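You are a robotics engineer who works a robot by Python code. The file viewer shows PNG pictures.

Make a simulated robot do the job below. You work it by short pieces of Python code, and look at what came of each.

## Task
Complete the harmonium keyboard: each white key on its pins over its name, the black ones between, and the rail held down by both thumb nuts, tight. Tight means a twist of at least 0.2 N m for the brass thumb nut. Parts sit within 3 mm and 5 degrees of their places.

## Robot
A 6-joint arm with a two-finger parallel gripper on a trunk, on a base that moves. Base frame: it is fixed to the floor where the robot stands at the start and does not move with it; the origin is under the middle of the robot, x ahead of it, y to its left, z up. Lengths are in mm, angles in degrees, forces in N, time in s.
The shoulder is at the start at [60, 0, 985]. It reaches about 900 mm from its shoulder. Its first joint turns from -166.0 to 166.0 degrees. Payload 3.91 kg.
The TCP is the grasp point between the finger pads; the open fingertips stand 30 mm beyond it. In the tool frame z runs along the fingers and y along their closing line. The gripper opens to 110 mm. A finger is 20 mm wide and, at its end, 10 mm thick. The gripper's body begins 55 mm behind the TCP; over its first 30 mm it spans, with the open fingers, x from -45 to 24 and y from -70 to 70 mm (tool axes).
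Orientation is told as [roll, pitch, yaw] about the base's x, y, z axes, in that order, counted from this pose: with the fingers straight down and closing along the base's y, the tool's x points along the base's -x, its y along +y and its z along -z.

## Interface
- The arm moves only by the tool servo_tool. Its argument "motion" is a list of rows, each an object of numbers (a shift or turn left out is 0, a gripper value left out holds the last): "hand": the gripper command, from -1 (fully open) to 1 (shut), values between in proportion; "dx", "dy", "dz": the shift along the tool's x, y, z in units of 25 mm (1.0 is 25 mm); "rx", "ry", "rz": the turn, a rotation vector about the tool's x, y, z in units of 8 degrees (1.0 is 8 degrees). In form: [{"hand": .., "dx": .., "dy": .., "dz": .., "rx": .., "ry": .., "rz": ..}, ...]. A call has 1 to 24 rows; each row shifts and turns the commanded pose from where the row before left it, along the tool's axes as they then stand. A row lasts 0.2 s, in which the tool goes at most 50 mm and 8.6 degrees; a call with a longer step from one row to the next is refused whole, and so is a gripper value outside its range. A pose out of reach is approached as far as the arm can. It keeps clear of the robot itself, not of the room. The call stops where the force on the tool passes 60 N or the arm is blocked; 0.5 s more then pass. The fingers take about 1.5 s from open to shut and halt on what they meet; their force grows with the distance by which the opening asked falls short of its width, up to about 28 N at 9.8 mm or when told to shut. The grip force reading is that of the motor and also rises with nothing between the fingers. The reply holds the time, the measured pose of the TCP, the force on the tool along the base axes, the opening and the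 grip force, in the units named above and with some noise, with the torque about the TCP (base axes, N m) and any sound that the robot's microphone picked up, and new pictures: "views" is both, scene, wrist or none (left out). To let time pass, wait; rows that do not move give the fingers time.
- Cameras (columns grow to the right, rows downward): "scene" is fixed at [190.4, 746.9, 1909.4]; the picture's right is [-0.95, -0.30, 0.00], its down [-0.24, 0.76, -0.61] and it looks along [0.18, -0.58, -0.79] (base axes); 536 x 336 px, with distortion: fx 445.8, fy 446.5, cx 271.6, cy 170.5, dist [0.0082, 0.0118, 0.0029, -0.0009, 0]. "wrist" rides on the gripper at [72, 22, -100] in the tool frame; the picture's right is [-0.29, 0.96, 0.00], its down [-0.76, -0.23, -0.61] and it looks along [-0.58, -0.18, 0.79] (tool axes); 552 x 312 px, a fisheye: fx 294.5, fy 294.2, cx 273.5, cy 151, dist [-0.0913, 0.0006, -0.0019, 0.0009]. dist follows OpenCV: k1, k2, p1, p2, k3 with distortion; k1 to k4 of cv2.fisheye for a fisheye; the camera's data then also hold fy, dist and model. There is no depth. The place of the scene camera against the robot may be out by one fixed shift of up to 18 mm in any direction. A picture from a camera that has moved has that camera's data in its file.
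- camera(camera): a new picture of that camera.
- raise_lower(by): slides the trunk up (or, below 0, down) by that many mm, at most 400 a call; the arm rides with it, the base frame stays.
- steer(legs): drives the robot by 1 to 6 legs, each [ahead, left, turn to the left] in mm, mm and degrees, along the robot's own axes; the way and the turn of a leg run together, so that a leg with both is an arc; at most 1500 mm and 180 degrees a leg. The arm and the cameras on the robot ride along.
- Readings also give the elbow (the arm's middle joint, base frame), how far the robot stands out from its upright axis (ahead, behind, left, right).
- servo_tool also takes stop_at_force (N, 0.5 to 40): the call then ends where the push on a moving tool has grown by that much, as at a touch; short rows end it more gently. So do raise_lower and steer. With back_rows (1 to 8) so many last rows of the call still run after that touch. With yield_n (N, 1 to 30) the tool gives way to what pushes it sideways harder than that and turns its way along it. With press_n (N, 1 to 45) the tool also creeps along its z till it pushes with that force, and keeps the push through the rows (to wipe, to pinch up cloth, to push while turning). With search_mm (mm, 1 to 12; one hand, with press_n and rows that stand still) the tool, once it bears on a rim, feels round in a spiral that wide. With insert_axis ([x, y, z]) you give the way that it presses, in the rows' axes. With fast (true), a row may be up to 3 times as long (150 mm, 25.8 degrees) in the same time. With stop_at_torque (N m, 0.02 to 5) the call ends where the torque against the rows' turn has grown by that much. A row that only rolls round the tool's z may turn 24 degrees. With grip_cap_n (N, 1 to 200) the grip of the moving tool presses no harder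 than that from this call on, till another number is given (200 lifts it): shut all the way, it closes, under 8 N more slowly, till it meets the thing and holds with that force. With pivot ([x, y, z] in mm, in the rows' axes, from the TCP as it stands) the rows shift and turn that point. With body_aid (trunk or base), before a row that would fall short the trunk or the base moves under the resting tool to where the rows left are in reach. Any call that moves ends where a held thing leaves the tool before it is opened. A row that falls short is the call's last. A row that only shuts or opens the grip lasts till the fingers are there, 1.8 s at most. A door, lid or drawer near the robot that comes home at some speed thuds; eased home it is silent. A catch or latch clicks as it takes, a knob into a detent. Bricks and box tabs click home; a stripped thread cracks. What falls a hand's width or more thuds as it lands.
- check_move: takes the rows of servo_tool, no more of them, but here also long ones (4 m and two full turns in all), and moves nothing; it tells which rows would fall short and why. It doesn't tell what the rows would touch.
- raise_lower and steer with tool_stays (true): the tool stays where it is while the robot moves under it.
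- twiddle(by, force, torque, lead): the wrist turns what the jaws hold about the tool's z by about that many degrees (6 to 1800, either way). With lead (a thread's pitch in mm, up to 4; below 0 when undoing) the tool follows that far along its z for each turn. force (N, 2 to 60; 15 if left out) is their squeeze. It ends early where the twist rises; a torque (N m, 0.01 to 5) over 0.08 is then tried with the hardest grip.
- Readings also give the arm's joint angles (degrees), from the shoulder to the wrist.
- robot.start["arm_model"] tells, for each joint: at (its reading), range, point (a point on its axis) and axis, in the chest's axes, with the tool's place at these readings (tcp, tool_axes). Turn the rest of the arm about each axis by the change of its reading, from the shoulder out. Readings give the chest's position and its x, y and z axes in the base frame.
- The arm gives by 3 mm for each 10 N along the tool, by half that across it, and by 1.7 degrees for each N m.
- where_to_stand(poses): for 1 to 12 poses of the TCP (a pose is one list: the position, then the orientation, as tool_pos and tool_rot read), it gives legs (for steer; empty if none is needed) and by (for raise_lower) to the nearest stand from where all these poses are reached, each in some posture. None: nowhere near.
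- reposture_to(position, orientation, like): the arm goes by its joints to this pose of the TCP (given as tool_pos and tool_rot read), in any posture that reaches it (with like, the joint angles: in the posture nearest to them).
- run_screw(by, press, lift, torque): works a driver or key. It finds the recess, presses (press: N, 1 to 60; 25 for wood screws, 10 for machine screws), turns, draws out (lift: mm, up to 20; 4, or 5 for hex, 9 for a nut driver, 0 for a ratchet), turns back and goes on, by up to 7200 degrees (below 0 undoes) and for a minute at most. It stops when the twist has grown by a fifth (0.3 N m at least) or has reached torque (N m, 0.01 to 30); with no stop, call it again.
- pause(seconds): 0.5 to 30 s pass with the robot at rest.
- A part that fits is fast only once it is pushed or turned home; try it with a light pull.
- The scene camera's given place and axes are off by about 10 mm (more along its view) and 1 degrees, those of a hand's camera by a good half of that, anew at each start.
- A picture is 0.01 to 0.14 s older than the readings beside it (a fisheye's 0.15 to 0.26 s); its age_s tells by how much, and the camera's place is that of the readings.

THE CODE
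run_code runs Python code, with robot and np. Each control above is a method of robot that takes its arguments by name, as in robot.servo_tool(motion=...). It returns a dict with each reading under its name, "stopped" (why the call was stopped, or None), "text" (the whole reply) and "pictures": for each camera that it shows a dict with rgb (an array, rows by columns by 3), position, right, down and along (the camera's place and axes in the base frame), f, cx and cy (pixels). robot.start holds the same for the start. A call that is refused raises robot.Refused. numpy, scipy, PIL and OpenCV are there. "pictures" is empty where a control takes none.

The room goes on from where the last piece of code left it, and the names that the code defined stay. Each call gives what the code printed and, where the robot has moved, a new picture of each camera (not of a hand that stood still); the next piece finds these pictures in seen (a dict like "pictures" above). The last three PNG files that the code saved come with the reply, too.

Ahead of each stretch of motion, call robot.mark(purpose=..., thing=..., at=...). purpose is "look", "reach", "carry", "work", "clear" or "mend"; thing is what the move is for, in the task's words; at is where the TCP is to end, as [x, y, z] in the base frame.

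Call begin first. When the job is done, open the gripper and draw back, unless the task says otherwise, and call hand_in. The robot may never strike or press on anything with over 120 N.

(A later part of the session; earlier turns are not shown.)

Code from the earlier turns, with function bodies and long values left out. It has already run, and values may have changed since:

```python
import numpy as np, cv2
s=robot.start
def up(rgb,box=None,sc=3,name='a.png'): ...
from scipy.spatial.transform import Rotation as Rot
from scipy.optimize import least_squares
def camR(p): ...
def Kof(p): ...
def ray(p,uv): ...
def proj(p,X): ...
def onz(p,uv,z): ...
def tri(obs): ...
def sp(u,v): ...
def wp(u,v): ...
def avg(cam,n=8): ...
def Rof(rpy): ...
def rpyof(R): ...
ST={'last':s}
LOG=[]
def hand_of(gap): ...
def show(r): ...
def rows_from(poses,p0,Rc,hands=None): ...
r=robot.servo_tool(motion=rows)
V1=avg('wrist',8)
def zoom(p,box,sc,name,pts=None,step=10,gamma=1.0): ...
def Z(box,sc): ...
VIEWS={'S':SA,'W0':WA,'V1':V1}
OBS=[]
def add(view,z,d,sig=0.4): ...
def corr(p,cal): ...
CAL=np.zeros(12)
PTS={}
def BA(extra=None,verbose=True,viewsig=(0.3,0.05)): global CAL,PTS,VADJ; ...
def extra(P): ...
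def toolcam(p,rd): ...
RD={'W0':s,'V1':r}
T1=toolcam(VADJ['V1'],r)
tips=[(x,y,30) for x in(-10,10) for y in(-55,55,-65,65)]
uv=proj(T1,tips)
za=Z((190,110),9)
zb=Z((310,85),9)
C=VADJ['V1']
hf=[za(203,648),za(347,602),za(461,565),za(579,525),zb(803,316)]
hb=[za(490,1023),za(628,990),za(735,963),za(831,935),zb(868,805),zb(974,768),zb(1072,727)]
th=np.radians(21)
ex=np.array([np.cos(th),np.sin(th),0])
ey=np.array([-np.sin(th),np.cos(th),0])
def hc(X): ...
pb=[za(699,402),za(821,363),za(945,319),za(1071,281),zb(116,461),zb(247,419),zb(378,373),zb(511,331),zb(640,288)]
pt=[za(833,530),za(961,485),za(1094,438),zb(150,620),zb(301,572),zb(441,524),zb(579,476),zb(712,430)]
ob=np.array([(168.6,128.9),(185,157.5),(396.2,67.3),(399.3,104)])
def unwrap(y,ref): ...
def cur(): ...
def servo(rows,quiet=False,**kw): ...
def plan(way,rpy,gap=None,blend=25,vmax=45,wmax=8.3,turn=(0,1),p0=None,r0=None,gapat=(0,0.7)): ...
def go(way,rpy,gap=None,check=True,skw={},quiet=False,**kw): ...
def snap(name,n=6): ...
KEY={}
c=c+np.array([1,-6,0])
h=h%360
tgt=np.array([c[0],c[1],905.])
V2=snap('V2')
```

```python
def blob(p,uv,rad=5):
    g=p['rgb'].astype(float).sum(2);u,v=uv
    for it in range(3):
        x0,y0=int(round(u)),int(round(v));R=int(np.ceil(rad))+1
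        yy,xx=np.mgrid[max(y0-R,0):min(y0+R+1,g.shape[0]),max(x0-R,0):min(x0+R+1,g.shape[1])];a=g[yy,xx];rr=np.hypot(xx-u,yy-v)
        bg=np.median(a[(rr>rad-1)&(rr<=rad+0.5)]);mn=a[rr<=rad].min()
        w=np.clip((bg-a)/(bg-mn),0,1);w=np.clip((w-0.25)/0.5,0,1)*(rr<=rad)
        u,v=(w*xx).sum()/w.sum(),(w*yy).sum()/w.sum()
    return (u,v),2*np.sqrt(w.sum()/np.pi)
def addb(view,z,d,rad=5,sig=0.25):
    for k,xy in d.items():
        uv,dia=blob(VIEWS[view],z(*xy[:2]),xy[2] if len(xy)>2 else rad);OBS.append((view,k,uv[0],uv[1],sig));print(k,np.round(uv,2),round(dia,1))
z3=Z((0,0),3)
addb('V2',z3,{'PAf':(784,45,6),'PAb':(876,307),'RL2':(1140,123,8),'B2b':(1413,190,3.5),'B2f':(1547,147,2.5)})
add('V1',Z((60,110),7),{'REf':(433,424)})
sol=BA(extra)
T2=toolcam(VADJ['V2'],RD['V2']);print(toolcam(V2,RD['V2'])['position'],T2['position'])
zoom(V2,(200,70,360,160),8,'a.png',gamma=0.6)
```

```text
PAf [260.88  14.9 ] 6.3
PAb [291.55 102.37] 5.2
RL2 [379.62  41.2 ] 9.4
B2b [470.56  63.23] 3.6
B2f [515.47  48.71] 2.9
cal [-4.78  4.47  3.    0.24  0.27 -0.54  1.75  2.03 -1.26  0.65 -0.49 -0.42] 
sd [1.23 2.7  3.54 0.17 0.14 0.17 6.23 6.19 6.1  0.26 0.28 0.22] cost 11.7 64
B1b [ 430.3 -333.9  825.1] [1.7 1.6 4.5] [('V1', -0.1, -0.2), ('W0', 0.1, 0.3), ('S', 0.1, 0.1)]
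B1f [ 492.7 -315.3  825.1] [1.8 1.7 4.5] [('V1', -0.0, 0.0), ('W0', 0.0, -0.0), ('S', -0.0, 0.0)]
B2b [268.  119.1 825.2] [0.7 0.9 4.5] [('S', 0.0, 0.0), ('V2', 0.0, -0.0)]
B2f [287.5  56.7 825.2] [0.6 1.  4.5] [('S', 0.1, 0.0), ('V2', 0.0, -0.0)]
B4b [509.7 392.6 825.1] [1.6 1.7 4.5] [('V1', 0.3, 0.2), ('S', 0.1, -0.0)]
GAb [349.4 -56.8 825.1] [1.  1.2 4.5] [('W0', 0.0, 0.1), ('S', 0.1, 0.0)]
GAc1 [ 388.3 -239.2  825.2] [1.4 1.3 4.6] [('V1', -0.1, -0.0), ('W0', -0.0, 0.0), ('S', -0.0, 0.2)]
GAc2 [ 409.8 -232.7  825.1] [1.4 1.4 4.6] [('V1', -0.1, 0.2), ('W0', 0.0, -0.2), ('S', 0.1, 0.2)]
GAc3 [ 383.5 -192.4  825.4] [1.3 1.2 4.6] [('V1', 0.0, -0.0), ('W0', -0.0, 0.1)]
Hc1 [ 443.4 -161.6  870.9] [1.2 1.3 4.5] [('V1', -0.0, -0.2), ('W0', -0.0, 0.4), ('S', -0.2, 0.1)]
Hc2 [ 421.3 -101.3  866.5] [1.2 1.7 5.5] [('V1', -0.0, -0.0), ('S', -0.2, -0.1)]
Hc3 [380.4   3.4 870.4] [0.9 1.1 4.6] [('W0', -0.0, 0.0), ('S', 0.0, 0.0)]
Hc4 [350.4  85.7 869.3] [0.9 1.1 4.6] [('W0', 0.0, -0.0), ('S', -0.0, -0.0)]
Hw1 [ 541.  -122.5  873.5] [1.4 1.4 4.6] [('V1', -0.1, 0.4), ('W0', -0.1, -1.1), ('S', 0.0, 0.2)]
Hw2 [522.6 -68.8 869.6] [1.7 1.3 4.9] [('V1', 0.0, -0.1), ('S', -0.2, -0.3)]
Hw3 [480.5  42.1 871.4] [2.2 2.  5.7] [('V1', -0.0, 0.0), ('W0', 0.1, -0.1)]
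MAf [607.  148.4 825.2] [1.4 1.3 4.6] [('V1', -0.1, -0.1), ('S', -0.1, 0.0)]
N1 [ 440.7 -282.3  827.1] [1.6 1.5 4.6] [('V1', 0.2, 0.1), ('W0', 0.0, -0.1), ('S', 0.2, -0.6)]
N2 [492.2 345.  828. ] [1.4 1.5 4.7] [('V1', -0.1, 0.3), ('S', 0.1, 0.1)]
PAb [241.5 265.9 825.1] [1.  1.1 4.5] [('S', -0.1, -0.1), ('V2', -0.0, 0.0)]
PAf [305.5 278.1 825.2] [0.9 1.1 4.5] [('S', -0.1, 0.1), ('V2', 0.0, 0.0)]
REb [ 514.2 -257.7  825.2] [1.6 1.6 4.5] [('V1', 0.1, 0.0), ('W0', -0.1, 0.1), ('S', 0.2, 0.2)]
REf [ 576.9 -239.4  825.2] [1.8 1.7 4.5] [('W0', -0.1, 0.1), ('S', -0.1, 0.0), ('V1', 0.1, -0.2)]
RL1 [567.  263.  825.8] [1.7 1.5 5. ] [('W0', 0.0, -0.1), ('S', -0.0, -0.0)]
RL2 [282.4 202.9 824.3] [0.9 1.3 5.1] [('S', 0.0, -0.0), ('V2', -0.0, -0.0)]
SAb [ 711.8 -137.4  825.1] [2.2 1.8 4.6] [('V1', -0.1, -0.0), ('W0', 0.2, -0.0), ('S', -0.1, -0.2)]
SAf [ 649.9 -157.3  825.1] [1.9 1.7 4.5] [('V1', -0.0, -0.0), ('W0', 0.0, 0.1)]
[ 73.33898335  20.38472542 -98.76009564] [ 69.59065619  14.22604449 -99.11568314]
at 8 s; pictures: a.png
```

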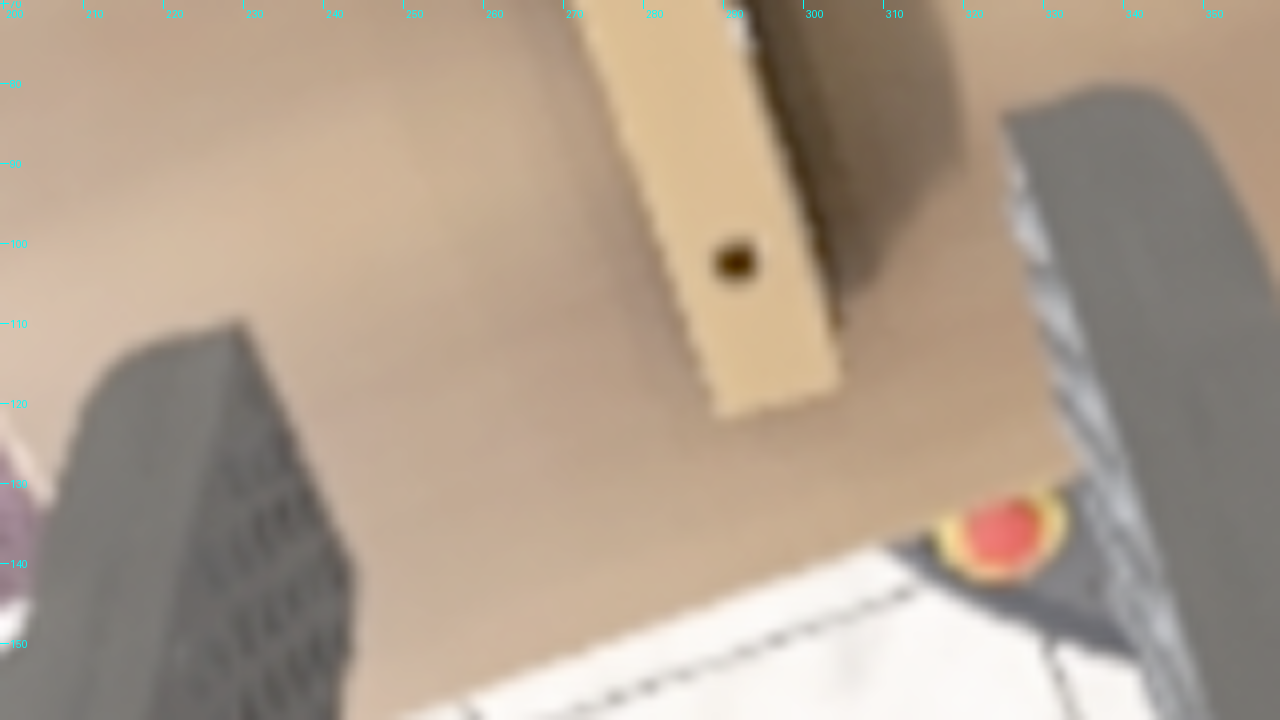

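```python
Ms=[Rot.from_matrix(camR(VIEWS[v])@Rof(RD[v]['tool_rot'])) for v in('W0','V1','V2')]
MC=Rot.concatenate(Ms).mean().as_matrix();print(MC.round(4),[(m*Rot.from_matrix(MC).inv()).as_rotvec(degrees=True).round(2) for m in Ms])
PC=np.array([72,22,-100.])
def toolpose(p):
    C=camR(p);U,_,Vt=np.linalg.svd(C);C=U@Vt;R=C.T@MC
    return p['position']-R@PC,R
for v in('W0','V1','V2'):
    t,R=toolpose(VIEWS[v]);print(v,t.round(1),rpyof(R).round(2),RD[v]['tool_pos'],RD[v]['tool_rot'])
def TC():
    q=dict(VIEWS['V1']);q['position']=PC.copy();q['right'],q['down'],q['along']=MC;return corr(q,CAL)
T=TC();print(T['position'])
ob2=np.array([(229.9,109.3),(244.2,140.2),(324.7,83.8)])
for z in(30,25,22,20,18,15): print(z,onz(T,ob,z)[:,:2].round(1).tolist(),onz(T,ob2,z)[:,:2].round(1).tolist())
```

```text
[[-2.900e-01  9.570e-01  9.000e-04]
 [-7.598e-01 -2.297e-01 -6.082e-01]
 [-5.818e-01 -1.771e-01  7.938e-01]] [array([-0.02, -0.06, -0.01]), array([-0.04, -0.01,  0.07]), array([ 0.06,  0.07, -0.06])]
W0 [ 279.5 -267.4 1098.3] [ 0.06  0.11 -0.07] [278.3, -268.6, 1098.0] [0.0, 0.1, -0.1]
V1 [443.  -43.4 961.5] [ 0.08  0.05 15.16] [442.2, -44.2, 961.6] [0.1, 0.0, 15.1]
V2 [267.7 270.4 902.7] [ 3.6000e-01 -6.0000e-02 -1.6959e+02] [266.8, 268.4, 903.9] [0.4, 0.0, -169.5]
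[  68.24997584   15.86687502 -100.34122866]
30 [[4.6, -65.4], [-16.8, -65.7], [4.5, 61.0], [-17.6, 60.5]] [[4.6, -27.4], [-16.0, -27.3], [4.3, 22.2]]
25 [[7.1, -62.3], [-13.5, -62.6], [7.0, 59.3], [-14.3, 58.8]] [[7.1, -25.8], [-12.7, -25.6], [6.8, 22.0]]
22 [[8.5, -60.5], [-11.6, -60.7], [8.4, 58.2], [-12.4, 57.8]] [[8.5, -24.8], [-10.8, -24.6], [8.3, 21.8]]
20 [[9.5, -59.2], [-10.3, -59.4], [9.4, 57.5], [-11.0, 57.1]] [[9.5, -24.1], [-9.5, -23.9], [9.2, 21.7]]
18 [[10.5, -58.0], [-8.9, -58.2], [10.4, 56.8], [-9.7, 56.4]] [[10.5, -23.4], [-8.2, -23.3], [10.2, 21.6]]
15 [[12.0, -56.1], [-7.0, -56.3], [11.9, 55.8], [-7.8, 55.4]] [[11.9, -22.4], [-6.3, -22.3], [11.7, 21.5]]
at 8 s; pictures: none, as the robot has not moved
```

```python
def cur():
    p=robot.camera(camera='wrist')['pictures']['wrist'];t,R=toolpose(p);rp=rpyof(R);rp[2]=unwrap(rp[2],ST['yaw']);return t,rp
def pr(): t,rp=cur();print('pose',t.round(2),rp.round(2));return t,rp
def keypose(f,b):
    d=b-f;return (f+b)/2,np.degrees(np.arctan2(d[1],d[0])),np.linalg.norm(d)
c,h,L=keypose(PTS['PAf'],PTS['PAb']);h%=360;print(c,h,L);pr()
robot.mark(purpose='reach',thing='white key PA',at=[float(c[0]),float(c[1]),832.])
rd=go([[c[0],c[1],880],[c[0],c[1],848]],[0,0,h],28,vmax=25);pr()
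V3=snap('V3');up(V3['rgb'],None,3,'a.png')
```

```text
[273.50105151 272.00649979 825.13915088] 190.81756948561002 65.2030558389789
pose [267.73 270.39 902.73] [ 3.6000e-01 -6.0000e-02  1.9041e+02]
{'t': 9.3, 'tool_pos': [275.3, 269.8, 849.2], 'tool_rot': [0.0, 0.0, -168.9], 'ft_force': [-0.2, -0.2, -0.1], 'wrist_torque': [-0.02, -0.02, 0.0], 'finger_gap': 28.2, 'grasp_force': 0.1, 'stopped': None}
   joint angles: [-51.5, 27.1, 0.0, 110.6, 0.0, 42.1, -139.5] | joints allow a turn about the tool's z of: [310.0, -30.0]
pose [273.28 270.88 848.88] [2.0000e-02 9.0000e-02 1.9106e+02]
at 9 s; pictures: scene, wrist, a.png
```

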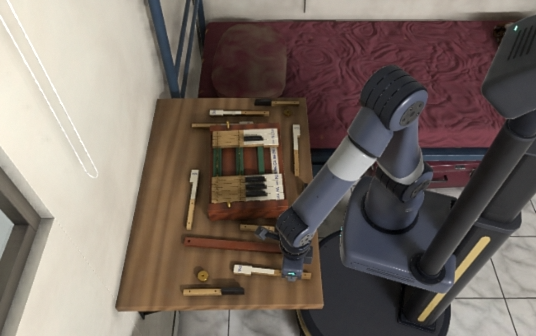

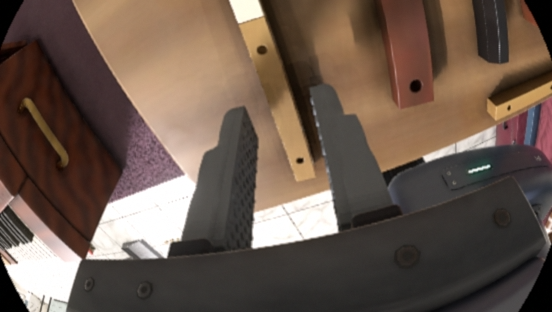

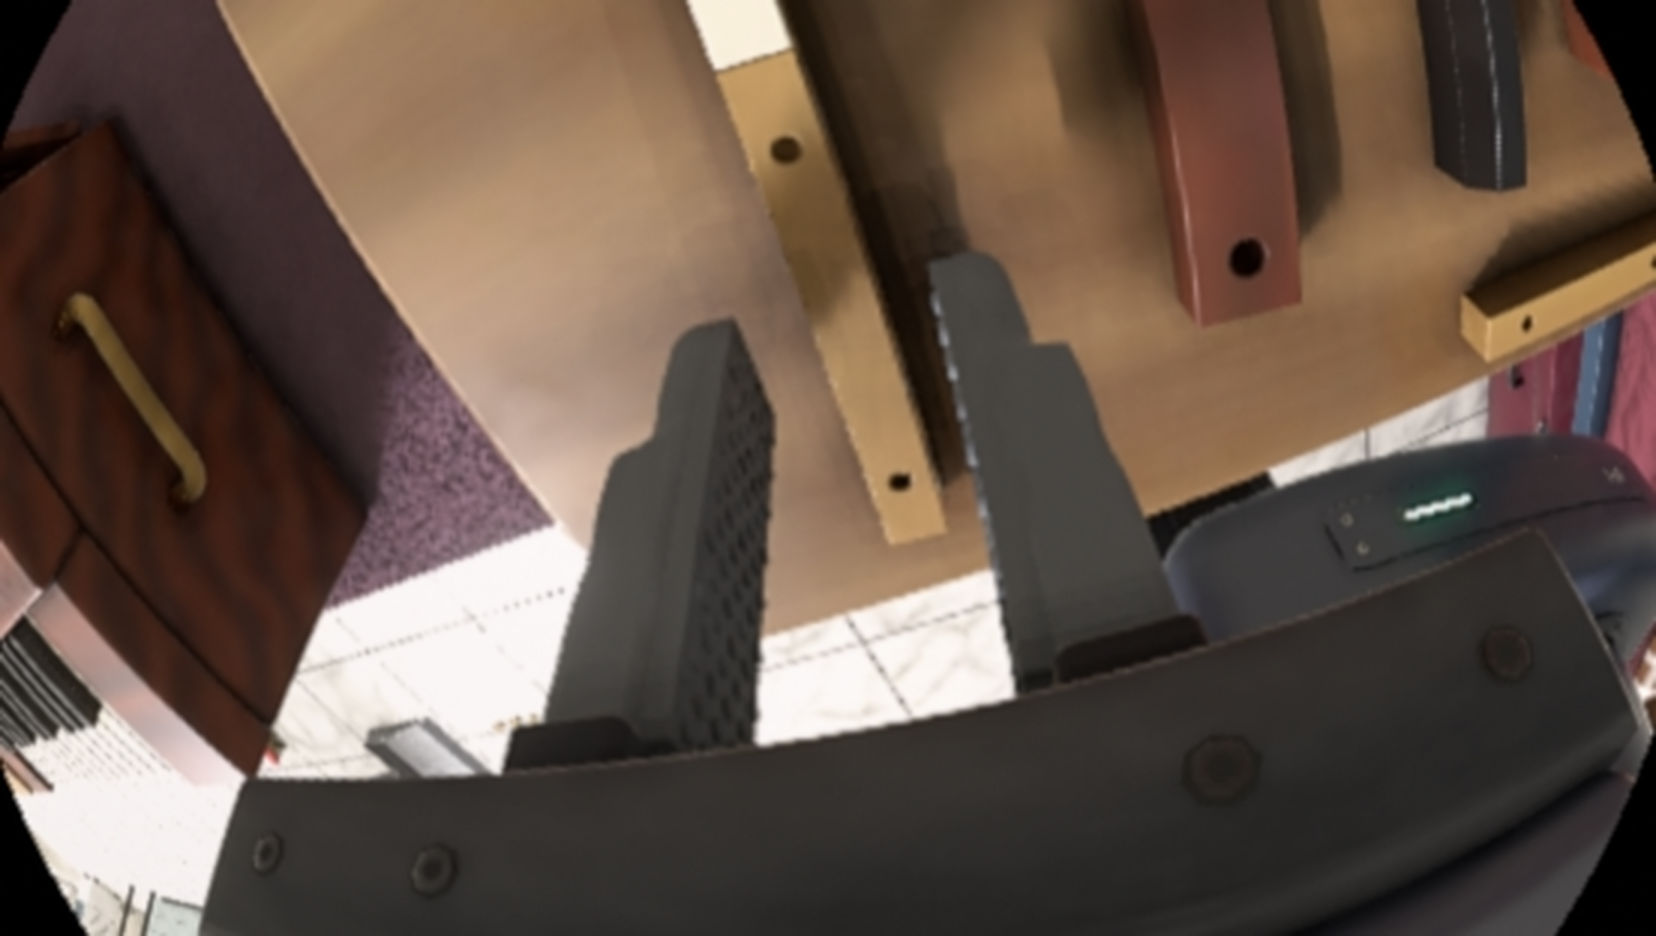

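```python
addb('V3',z3,{'PAf':(786,150,8),'PAb':(899,481,6),'RL2':(1247,257,9),'B2b':(1527,323,3)})
sol=BA(extra,verbose=False)
T=TC();print(T['position'])
for k in('PAf','PAb','RL2','B2b'): print(k,PTS[k].round(1),[(o[0],)+tuple((proj(VADJ[o[0]],PTS[k])[0]-np.array(o[2:4])).round(1).tolist()) for o in OBS if o[1]==k])
print({v:(VADJ[v]['position']-corr(VIEWS[v],CAL)['position']).round(2) for v in VADJ})
t,R=toolpose(V3)
for k in('PAf','PAb'): print(k,(R.T@(PTS[k]-t)).round(2))
zoom(V3,(220,0,340,190),6,'a.png',gamma=0.8)
zoom(V3,(470,60,552,130),12,'b.png',gamma=0.8)
```

```text
PAf [261.7   49.95] 9.4
PAb [299.45 160.29] 6.2
RL2 [415.11  85.74] 11.8
B2b [508.55 107.59] 3.5
cal [-4.68  4.09  2.96  0.32  0.23 -0.51  3.55  1.84  0.1   0.65 -0.42 -0.41] 
sd [1.13 2.66 3.5  0.16 0.14 0.17 6.14 6.18 5.89 0.26 0.28 0.22] cost 14.4 68
[  68.52816309   16.05555373 -100.14023696]
PAf [305.2 277.7 825.7] [('S', -0.0, 0.0), ('V2', 0.0, 0.2), ('V3', -0.0, -0.1)]
PAb [241.3 265.5 825.7] [('S', -0.0, -0.1), ('V2', -0.0, 0.1), ('V3', -0.0, -0.1)]
RL2 [282.3 202.7 825.1] [('S', -0.0, -0.1), ('V2', 0.1, -0.0), ('V3', -0.1, 0.0)]
B2b [267.9 119.1 825.6] [('S', -0.0, 0.0), ('V2', -0.0, -0.1), ('V3', 0.0, 0.1)]
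{'S': array([-0.,  0., -0.]), 'V1': array([-0.03, -0.05,  0.06]), 'V2': array([-0.33, -0.11,  0.14]), 'V3': array([ 0.31,  0.13, -0.17]), 'W0': array([ 0.05,  0.03, -0.03])}
PAf [32.57 -0.63 23.22]
PAb [-32.47  -0.84  23.15]
at 9 s; pictures: a.png, b.png
```

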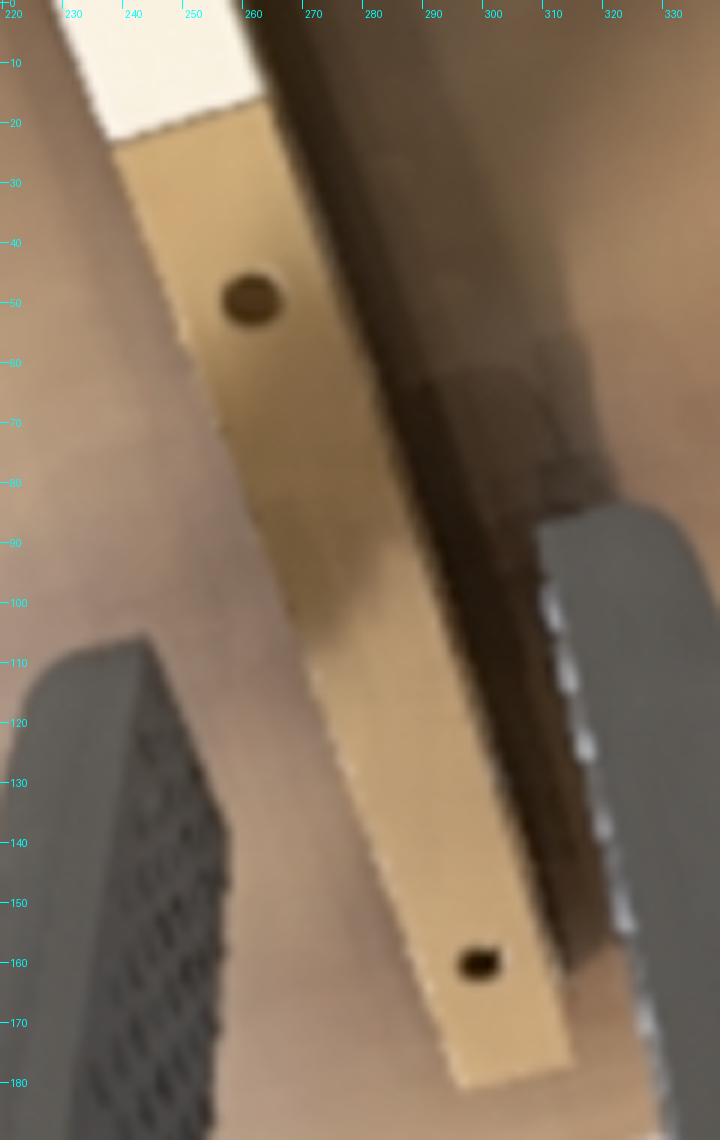

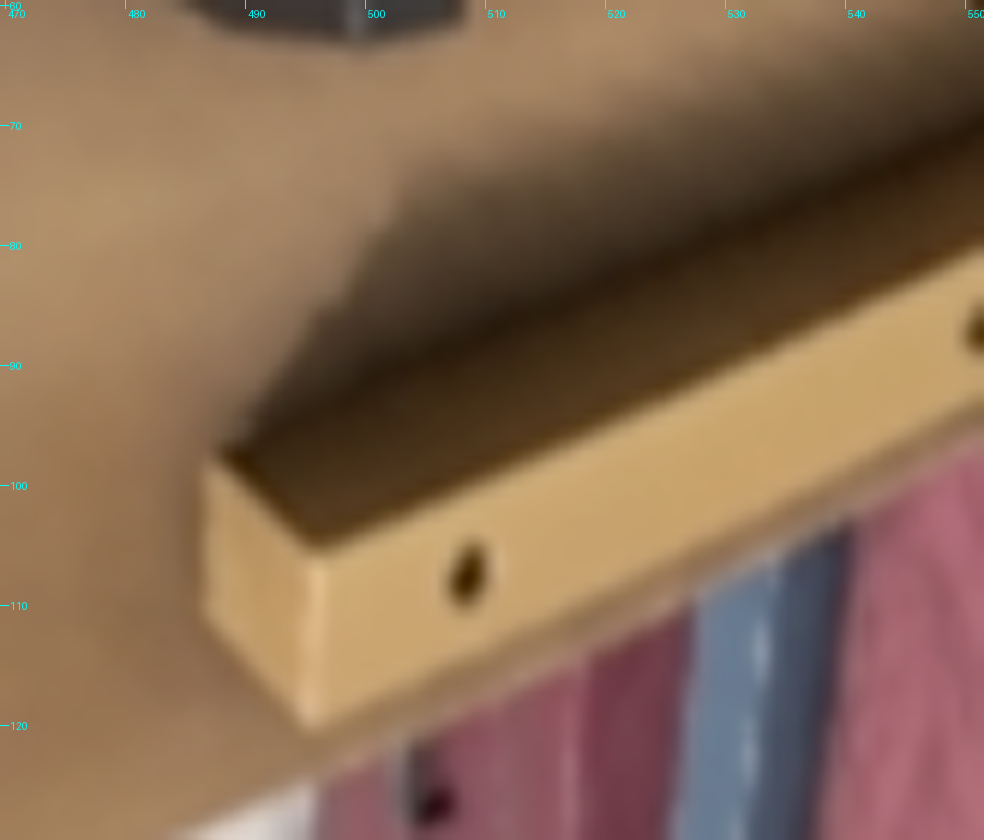

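```python
C=VADJ['V3'];zt=825.7
print(onz(C,[(496,105.5),(495.7,120.3)],zt).round(1))
for dz in(10,11,12,13,14):print(dz,onz(C,[(486.6,97.2),(486.4,111)],zt-dz).round(1).tolist())
zz=Z((220,0),6);q=onz(C,[zz(109,146),zz(269,94),zz(461,1091),zz(577,1063)],zt);print(((q-t)@R).round(1))
def down(dist,step,dxy=(0,0),back=None,f=4,**kw):
    t,rp=cur();n=int(np.ceil(dist/step));R=Rof(rp)
    poses=[(t+np.array([dxy[0]*min(1,(i+1)/2),dxy[1]*min(1,(i+1)/2),-dist*(i+1)/n]),R) for i in range(n)]
    if back: poses.append((poses[-1][0]+np.array([0,0,back]),R));kw['back_rows']=1
    return servo(rows_from(poses,t,R),stop_at_force=f,**kw)
c,h,L=keypose(PTS['PAf'],PTS['PAb'])
rd=down(26,2,dxy=(c-t)[:2],f=3);pr();print(rd['text'])
```

```text
[[269.7 134.7 825.7]
 [258.2 130.7 825.7]]
10 [[270.1, 136.7, 815.7], [259.3, 133.5, 815.7]]
11 [[269.5, 135.7, 814.7], [258.7, 132.4, 814.7]]
12 [[269.0, 134.7, 813.7], [258.1, 131.4, 813.7]]
13 [[268.4, 133.7, 812.7], [257.4, 130.4, 812.7]]
14 [[267.8, 132.7, 811.7], [256.8, 129.4, 811.7]]
[[ 47.5  -6.5  23.3]
 [ 47.6   5.5  23.3]
 [-47.4  -6.4  23.1]
 [-47.3   5.2  23.1]]
{'t': 12.0, 'tool_pos': [273.9, 270.1, 829.8], 'tool_rot': [0.0, -0.1, -168.9], 'ft_force': [-1.2, 1.1, 1.2], 'wrist_torque': [-0.01, 0.04, -0.05], 'finger_gap': 28.1, 'grasp_force': 0.2, 'stopped': "stopped in row 11: the force on the tool changed by as much as was asked; the commanded pose now lies on the row's line, as far along as the tool got"}
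   joint angles: [-51.5, 30.0, 0.0, 110.9, 0.0, 39.0, -139.5] | joints allow a turn about the tool's z of: [310.0, -30.0] | stopped in row 11: the force on the tool changed by as much as was asked; the commanded pose now lies on the row's line, as far along as the tool got
pose [274.73 271.1  829.65] [8.0000e-02 1.0000e-01 1.9089e+02]
t: 12.0
tool_pos: [273.9, 270.1, 829.8]
tool_rot: [0.0, -0.1, -168.9]
ft_force: [-1.2, 1.1, 1.2]
wrist_torque: [-0.01, 0.04, -0.05]
finger_gap: 28.1
grasp_force: 0.2
joint angles: [-51.5, 30.0, 0.0, 110.9, 0.0, 39.0, -139.5]
elbow: [154.8, 121.8, 1314.9]
joints allow a turn about the tool's z of: [310.0, -30.0]
trunk travel left (down, up): [-425.0, 165.0]
robot x, y, heading: [-1.4, 0.1, -0.1]
stands out: [376.0, 296.0, 330.0, 296.0]
chest position: [-0.1, 0.9, 983.7]
chest axes: [[1.0, 0.0001, -0.0001], [-0.0001, 1.0, -0.0011], [0.0001, 0.0011, 1.0]]
stopped in row 11: the force on the tool changed by as much as was asked; the commanded pose now lies on the row's line, as far along as the tool got
at 12 s; pictures: scene, wrist
```

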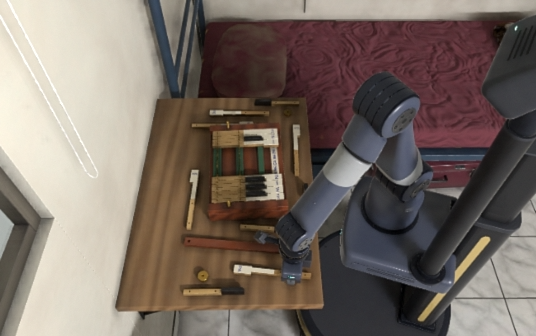

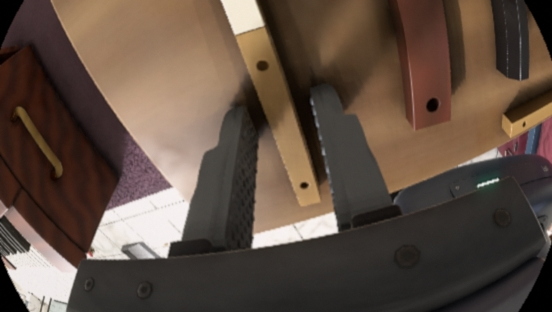

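```python
V4=snap('V4')
addb('V4',Z((0,0),1),{'PAf':(262,66,9),'PAb':(304,185,6),'RL2':(433,104,10)})
sol=BA(extra,verbose=False)
T=TC();print(T['position'])
print({v:(VADJ[v]['position']-corr(VIEWS[v],CAL)['position']).round(2) for v in VADJ})
t,R=toolpose(V4)
for k in('PAf','PAb'):
    o=[o for o in OBS if o[0]=='V4' and o[1]==k][0]
    print(k,(R.T@(PTS[k]-t)).round(2),onz(T,o[2:4],t[2]-PTS[k][2]).round(2))
rd=servo([dict(dz=-1.5/25),dict(hand=1.0)]);ST['gap']=0;pr()
V5=snap('V5');zoom(V5,(200,0,360,220),5,'a.png',gamma=0.8)
```

```text
PAf [262.23  65.53] 11.0
PAb [303.69 185.04] 6.8
RL2 [431.95 104.76] 12.6
cal [-5.07  4.15  3.14  0.24  0.24 -0.58  1.74  1.62 -0.07  0.66 -0.5  -0.45] 
sd [1.09 2.67 3.52 0.15 0.13 0.16 6.03 6.17 5.76 0.26 0.27 0.22] cost 17.6 71
[  68.4903556    15.63505825 -100.04267037]
{'S': array([-0.,  0., -0.]), 'V1': array([-0.04, -0.05,  0.06]), 'V2': array([-0.21, -0.27,  0.08]), 'V3': array([ 0.52, -0.11, -0.25]), 'V4': array([-0.22,  0.43,  0.05]), 'W0': array([ 0.05,  0.02, -0.02])}
PAf [31.42 -0.79  4.43] [[31.65 -0.21  4.38]]
PAb [-33.65  -0.95   4.3 ] [[-33.51  -0.5    4.35]]
{'t': 12.9, 'tool_pos': [275.6, 270.4, 831.7], 'tool_rot': [0.0, -0.1, -169.0], 'ft_force': [0.7, -0.4, -0.3], 'wrist_torque': [0.03, 0.0, 0.01], 'finger_gap': 10.6, 'grasp_force': 28.3, 'stopped': None}
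   joint angles: [-51.5, 29.8, 0.0, 110.8, 0.0, 39.3, -139.5] | joints allow a turn about the tool's z of: [310.0, -30.0]
pose [274.65 272.22 831.54] [1.0000e-01 1.0000e-01 1.9085e+02]
at 13 s; pictures: scene, wrist, a.png
```

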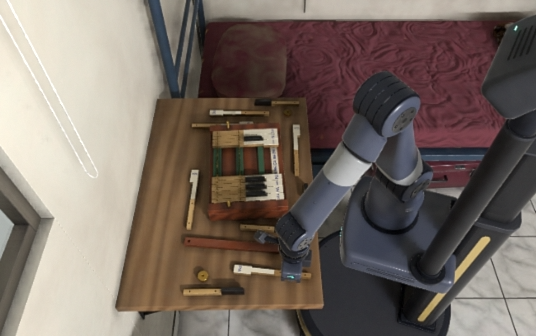

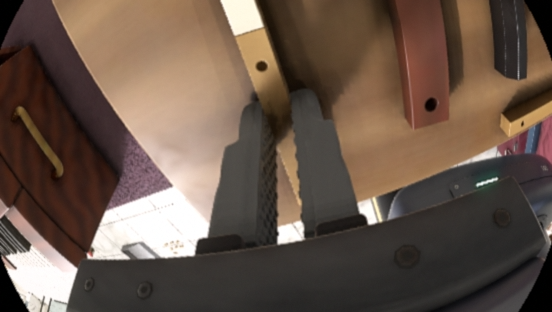

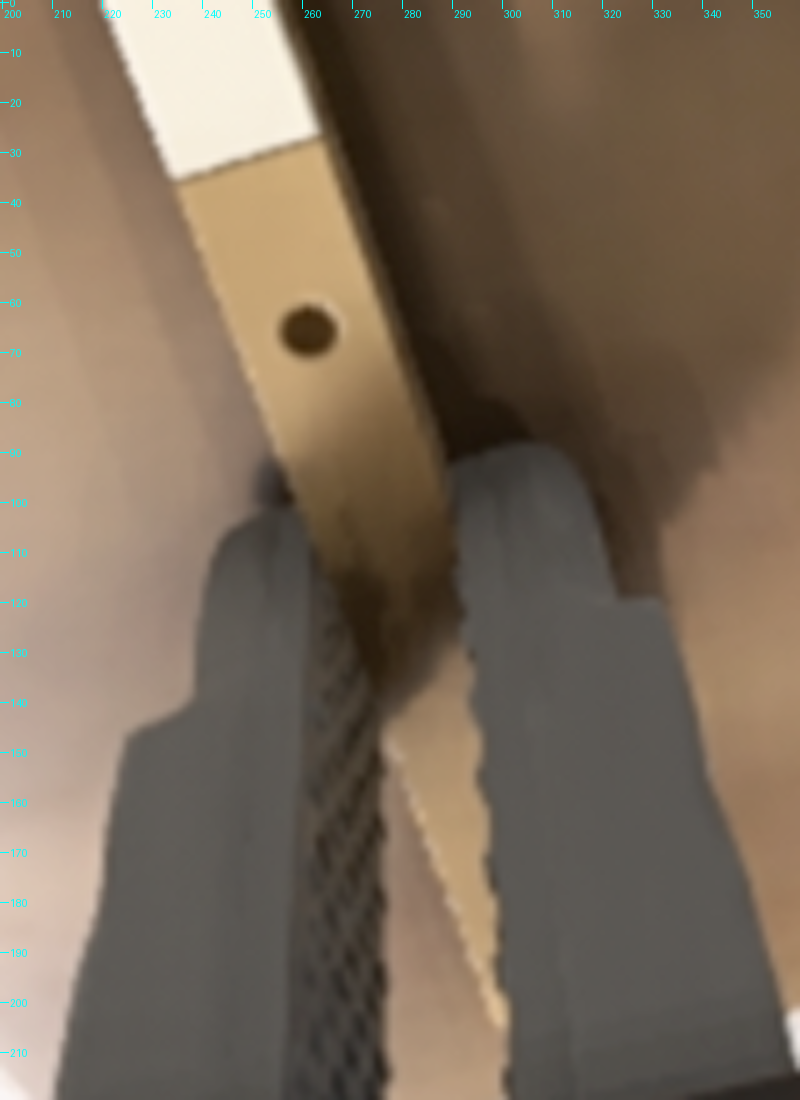

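```python
C=VADJ['V1']
vC=0.
SL={'NIl':88/14,'A#l':88/14*3,'DHAl':88/14*5,'G#l':88/14*7,'PAl':88/14*9,'F#l':88/14*11,'MAl':88/14*13,
 'SA':-6.6,'C#':-19.8,'RE':-33.,'D#':-46.2,'GA':-59.4}
for i,k in enumerate(['MA','F#','PA','G#','DHA','A#','NI']): SL[k]=-66-88/14*(2*i+1)
SL['SAr']=-165.
def HX(H,u,v,w=0):
    a=np.radians(H[3]);u,v,w=np.broadcast_arrays(u,v,w)
    return np.stack([H[0]+u*np.cos(a)-v*np.sin(a),H[1]+u*np.sin(a)+v*np.cos(a),H[2]+w],-1)
mod=[(0,SL[k],0) for k in('SAr','NI','A#','DHA','NIl')]+[(65,SL[k],0) for k in('SAr','NI','A#','DHA','NIl','A#l','DHAl')]
ob_=np.array(hf+hb);mod=np.array(mod,float)
f=lambda H:np.r_[(proj(C,HX(H,*mod.T))-ob_).ravel()/0.4,(H[2]-871.3)/0.7]
H=least_squares(f,[495,45,871,21]).x;print(H.round(2),f(H).round(1))
uv,dia=blob(V5,(261.5,65.5),9);t,R=toolpose(V5);zk=t[2]-825.5;print(zk,onz(T,uv,zk))
tg=HX(H,31.6,SL['PA'],37.);print(tg)
t,rp=cur()
robot.mark(purpose='carry',thing='white key PA',at=HX(H,31.6,SL['PA'],6.).tolist())
rd=go([t+[0,0,110],tg+[-10,25,35],tg],[0,0,H[3]],turn=(0.1,0.92),blend=45);pr()
V6=snap('V6');up(V6['rgb'],None,3,'a.png')
```

```text
[493.26  45.56 872.39  20.62] [-0.5  0.2  0.5 -0.2  0.3 -0.   0.2  0.5 -0.3  0.4  0.7 -0.  -0.1 -0.4
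 -1.5 -0.3  0.9 -0.4  0.7 -0.4 -0.6 -0.6 -0.6  0.5  1.6]
6.036757157985107 [[30.98778476 -0.88277875  6.03675716]]
[557.14316663 -34.49639311 909.39060111]
{'t': 18.7, 'tool_pos': [558.3, -35.2, 908.3], 'tool_rot': [0.3, 0.1, 21.0], 'ft_force': [0.4, -0.7, -0.8], 'wrist_torque': [0.02, 0.01, 0.01], 'finger_gap': 10.6, 'grasp_force': 27.8, 'stopped': None}
   joint angles: [4.2, 39.6, 0.0, 75.9, 0.4, 64.7, -25.2] | joints allow a turn about the tool's z of: [190.0, -140.0]
pose [559.34 -34.39 906.66] [ 0.45  0.06 20.88]
at 19 s; pictures: scene, wrist, a.png
```

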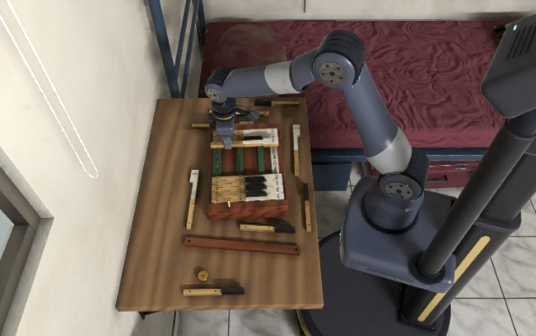

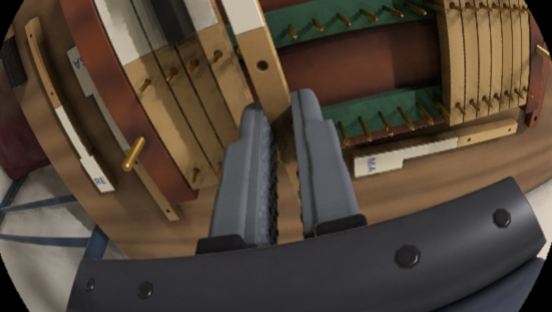

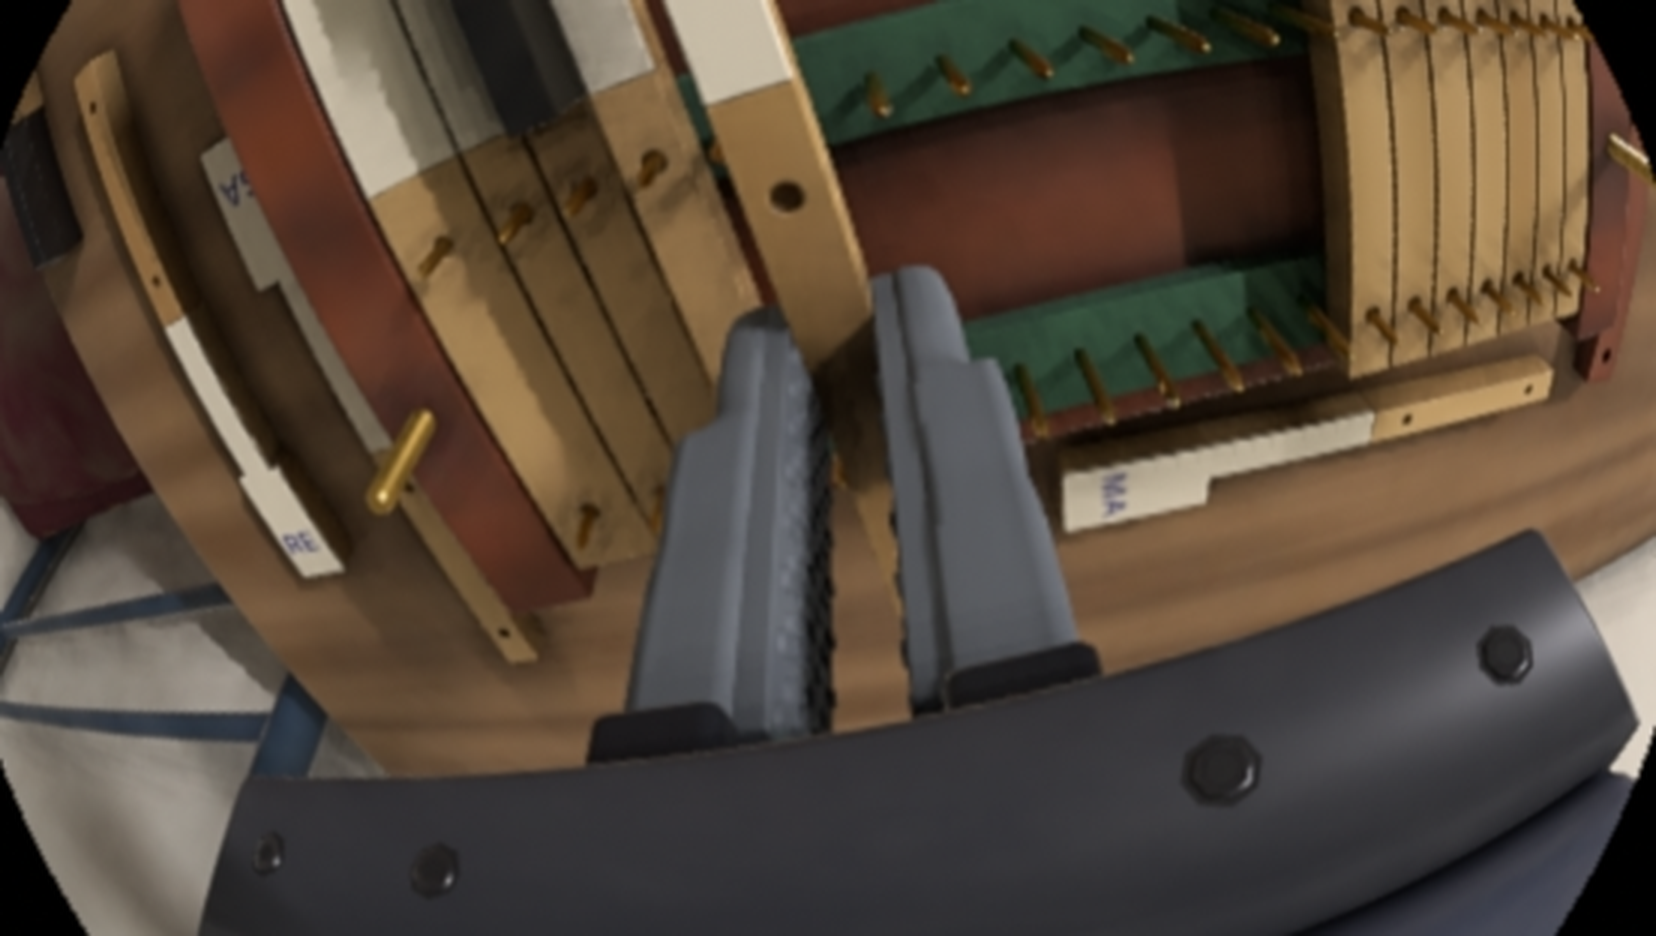

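```python
addb('V6',z3,{'REf':(156,280,3.2),'REb':(93,106,2.6),'SAb':(504,632,3.2),'MAf':(1407,418,3),'MAb':(1528,388,2.8),'RL1':(1606,354,3.2)},sig=0.3)
sol=BA(extra,verbose=False);T=TC();print(T['position'])
print({v:(VADJ[v]['position']-corr(VIEWS[v],CAL)['position']).round(2) for v in VADJ})
C=VADJ['V6']
allp=[HX(H,u,SL[k],w) for k in SL for u in(0,65) for w in((-12,10) if -125<SL[k]<0 else (0,10))]
uv=proj(C,allp)
zoom(V6,(100,0,280,100),8,'a.png',pts=uv,gamma=0.7)
zoom(V6,(270,0,450,160),8,'b.png',pts=uv,gamma=0.7)
zoom(V6,(420,0,552,140),9,'c.png',pts=uv,gamma=0.7)
```

```text
REf [51.62 93.28] 2.9
REb [30.51 35.44] 3.0
SAb [167.59 210.46] 3.1
MAf [468.63 139.32] 2.9
MAb [509.09 129.36] 2.6
RL1 [535.07 118.13] 3.2
cal [-4.87  5.21  3.09  0.13  0.2  -0.44  1.09  2.76  0.89  0.62 -0.53 -0.25] 
sd [1.   2.7  3.59 0.13 0.12 0.15 5.86 6.06 5.17 0.25 0.26 0.2 ] cost 22.3 78
[  67.65714783   15.59667009 -100.71455361]
{'S': array([-0.,  0., -0.]), 'V1': array([-0.31,  0.12, -0.11]), 'V2': array([-0.29, -0.31,  0.09]), 'V3': array([ 0.54, -0.1 , -0.28]), 'V4': array([-0.16,  0.46,  0.  ]), 'V6': array([ 0.17, -0.22,  0.17]), 'W0': array([0.16, 0.06, 0.02])}
at 19 s; pictures: a.png, b.png, c.png
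```

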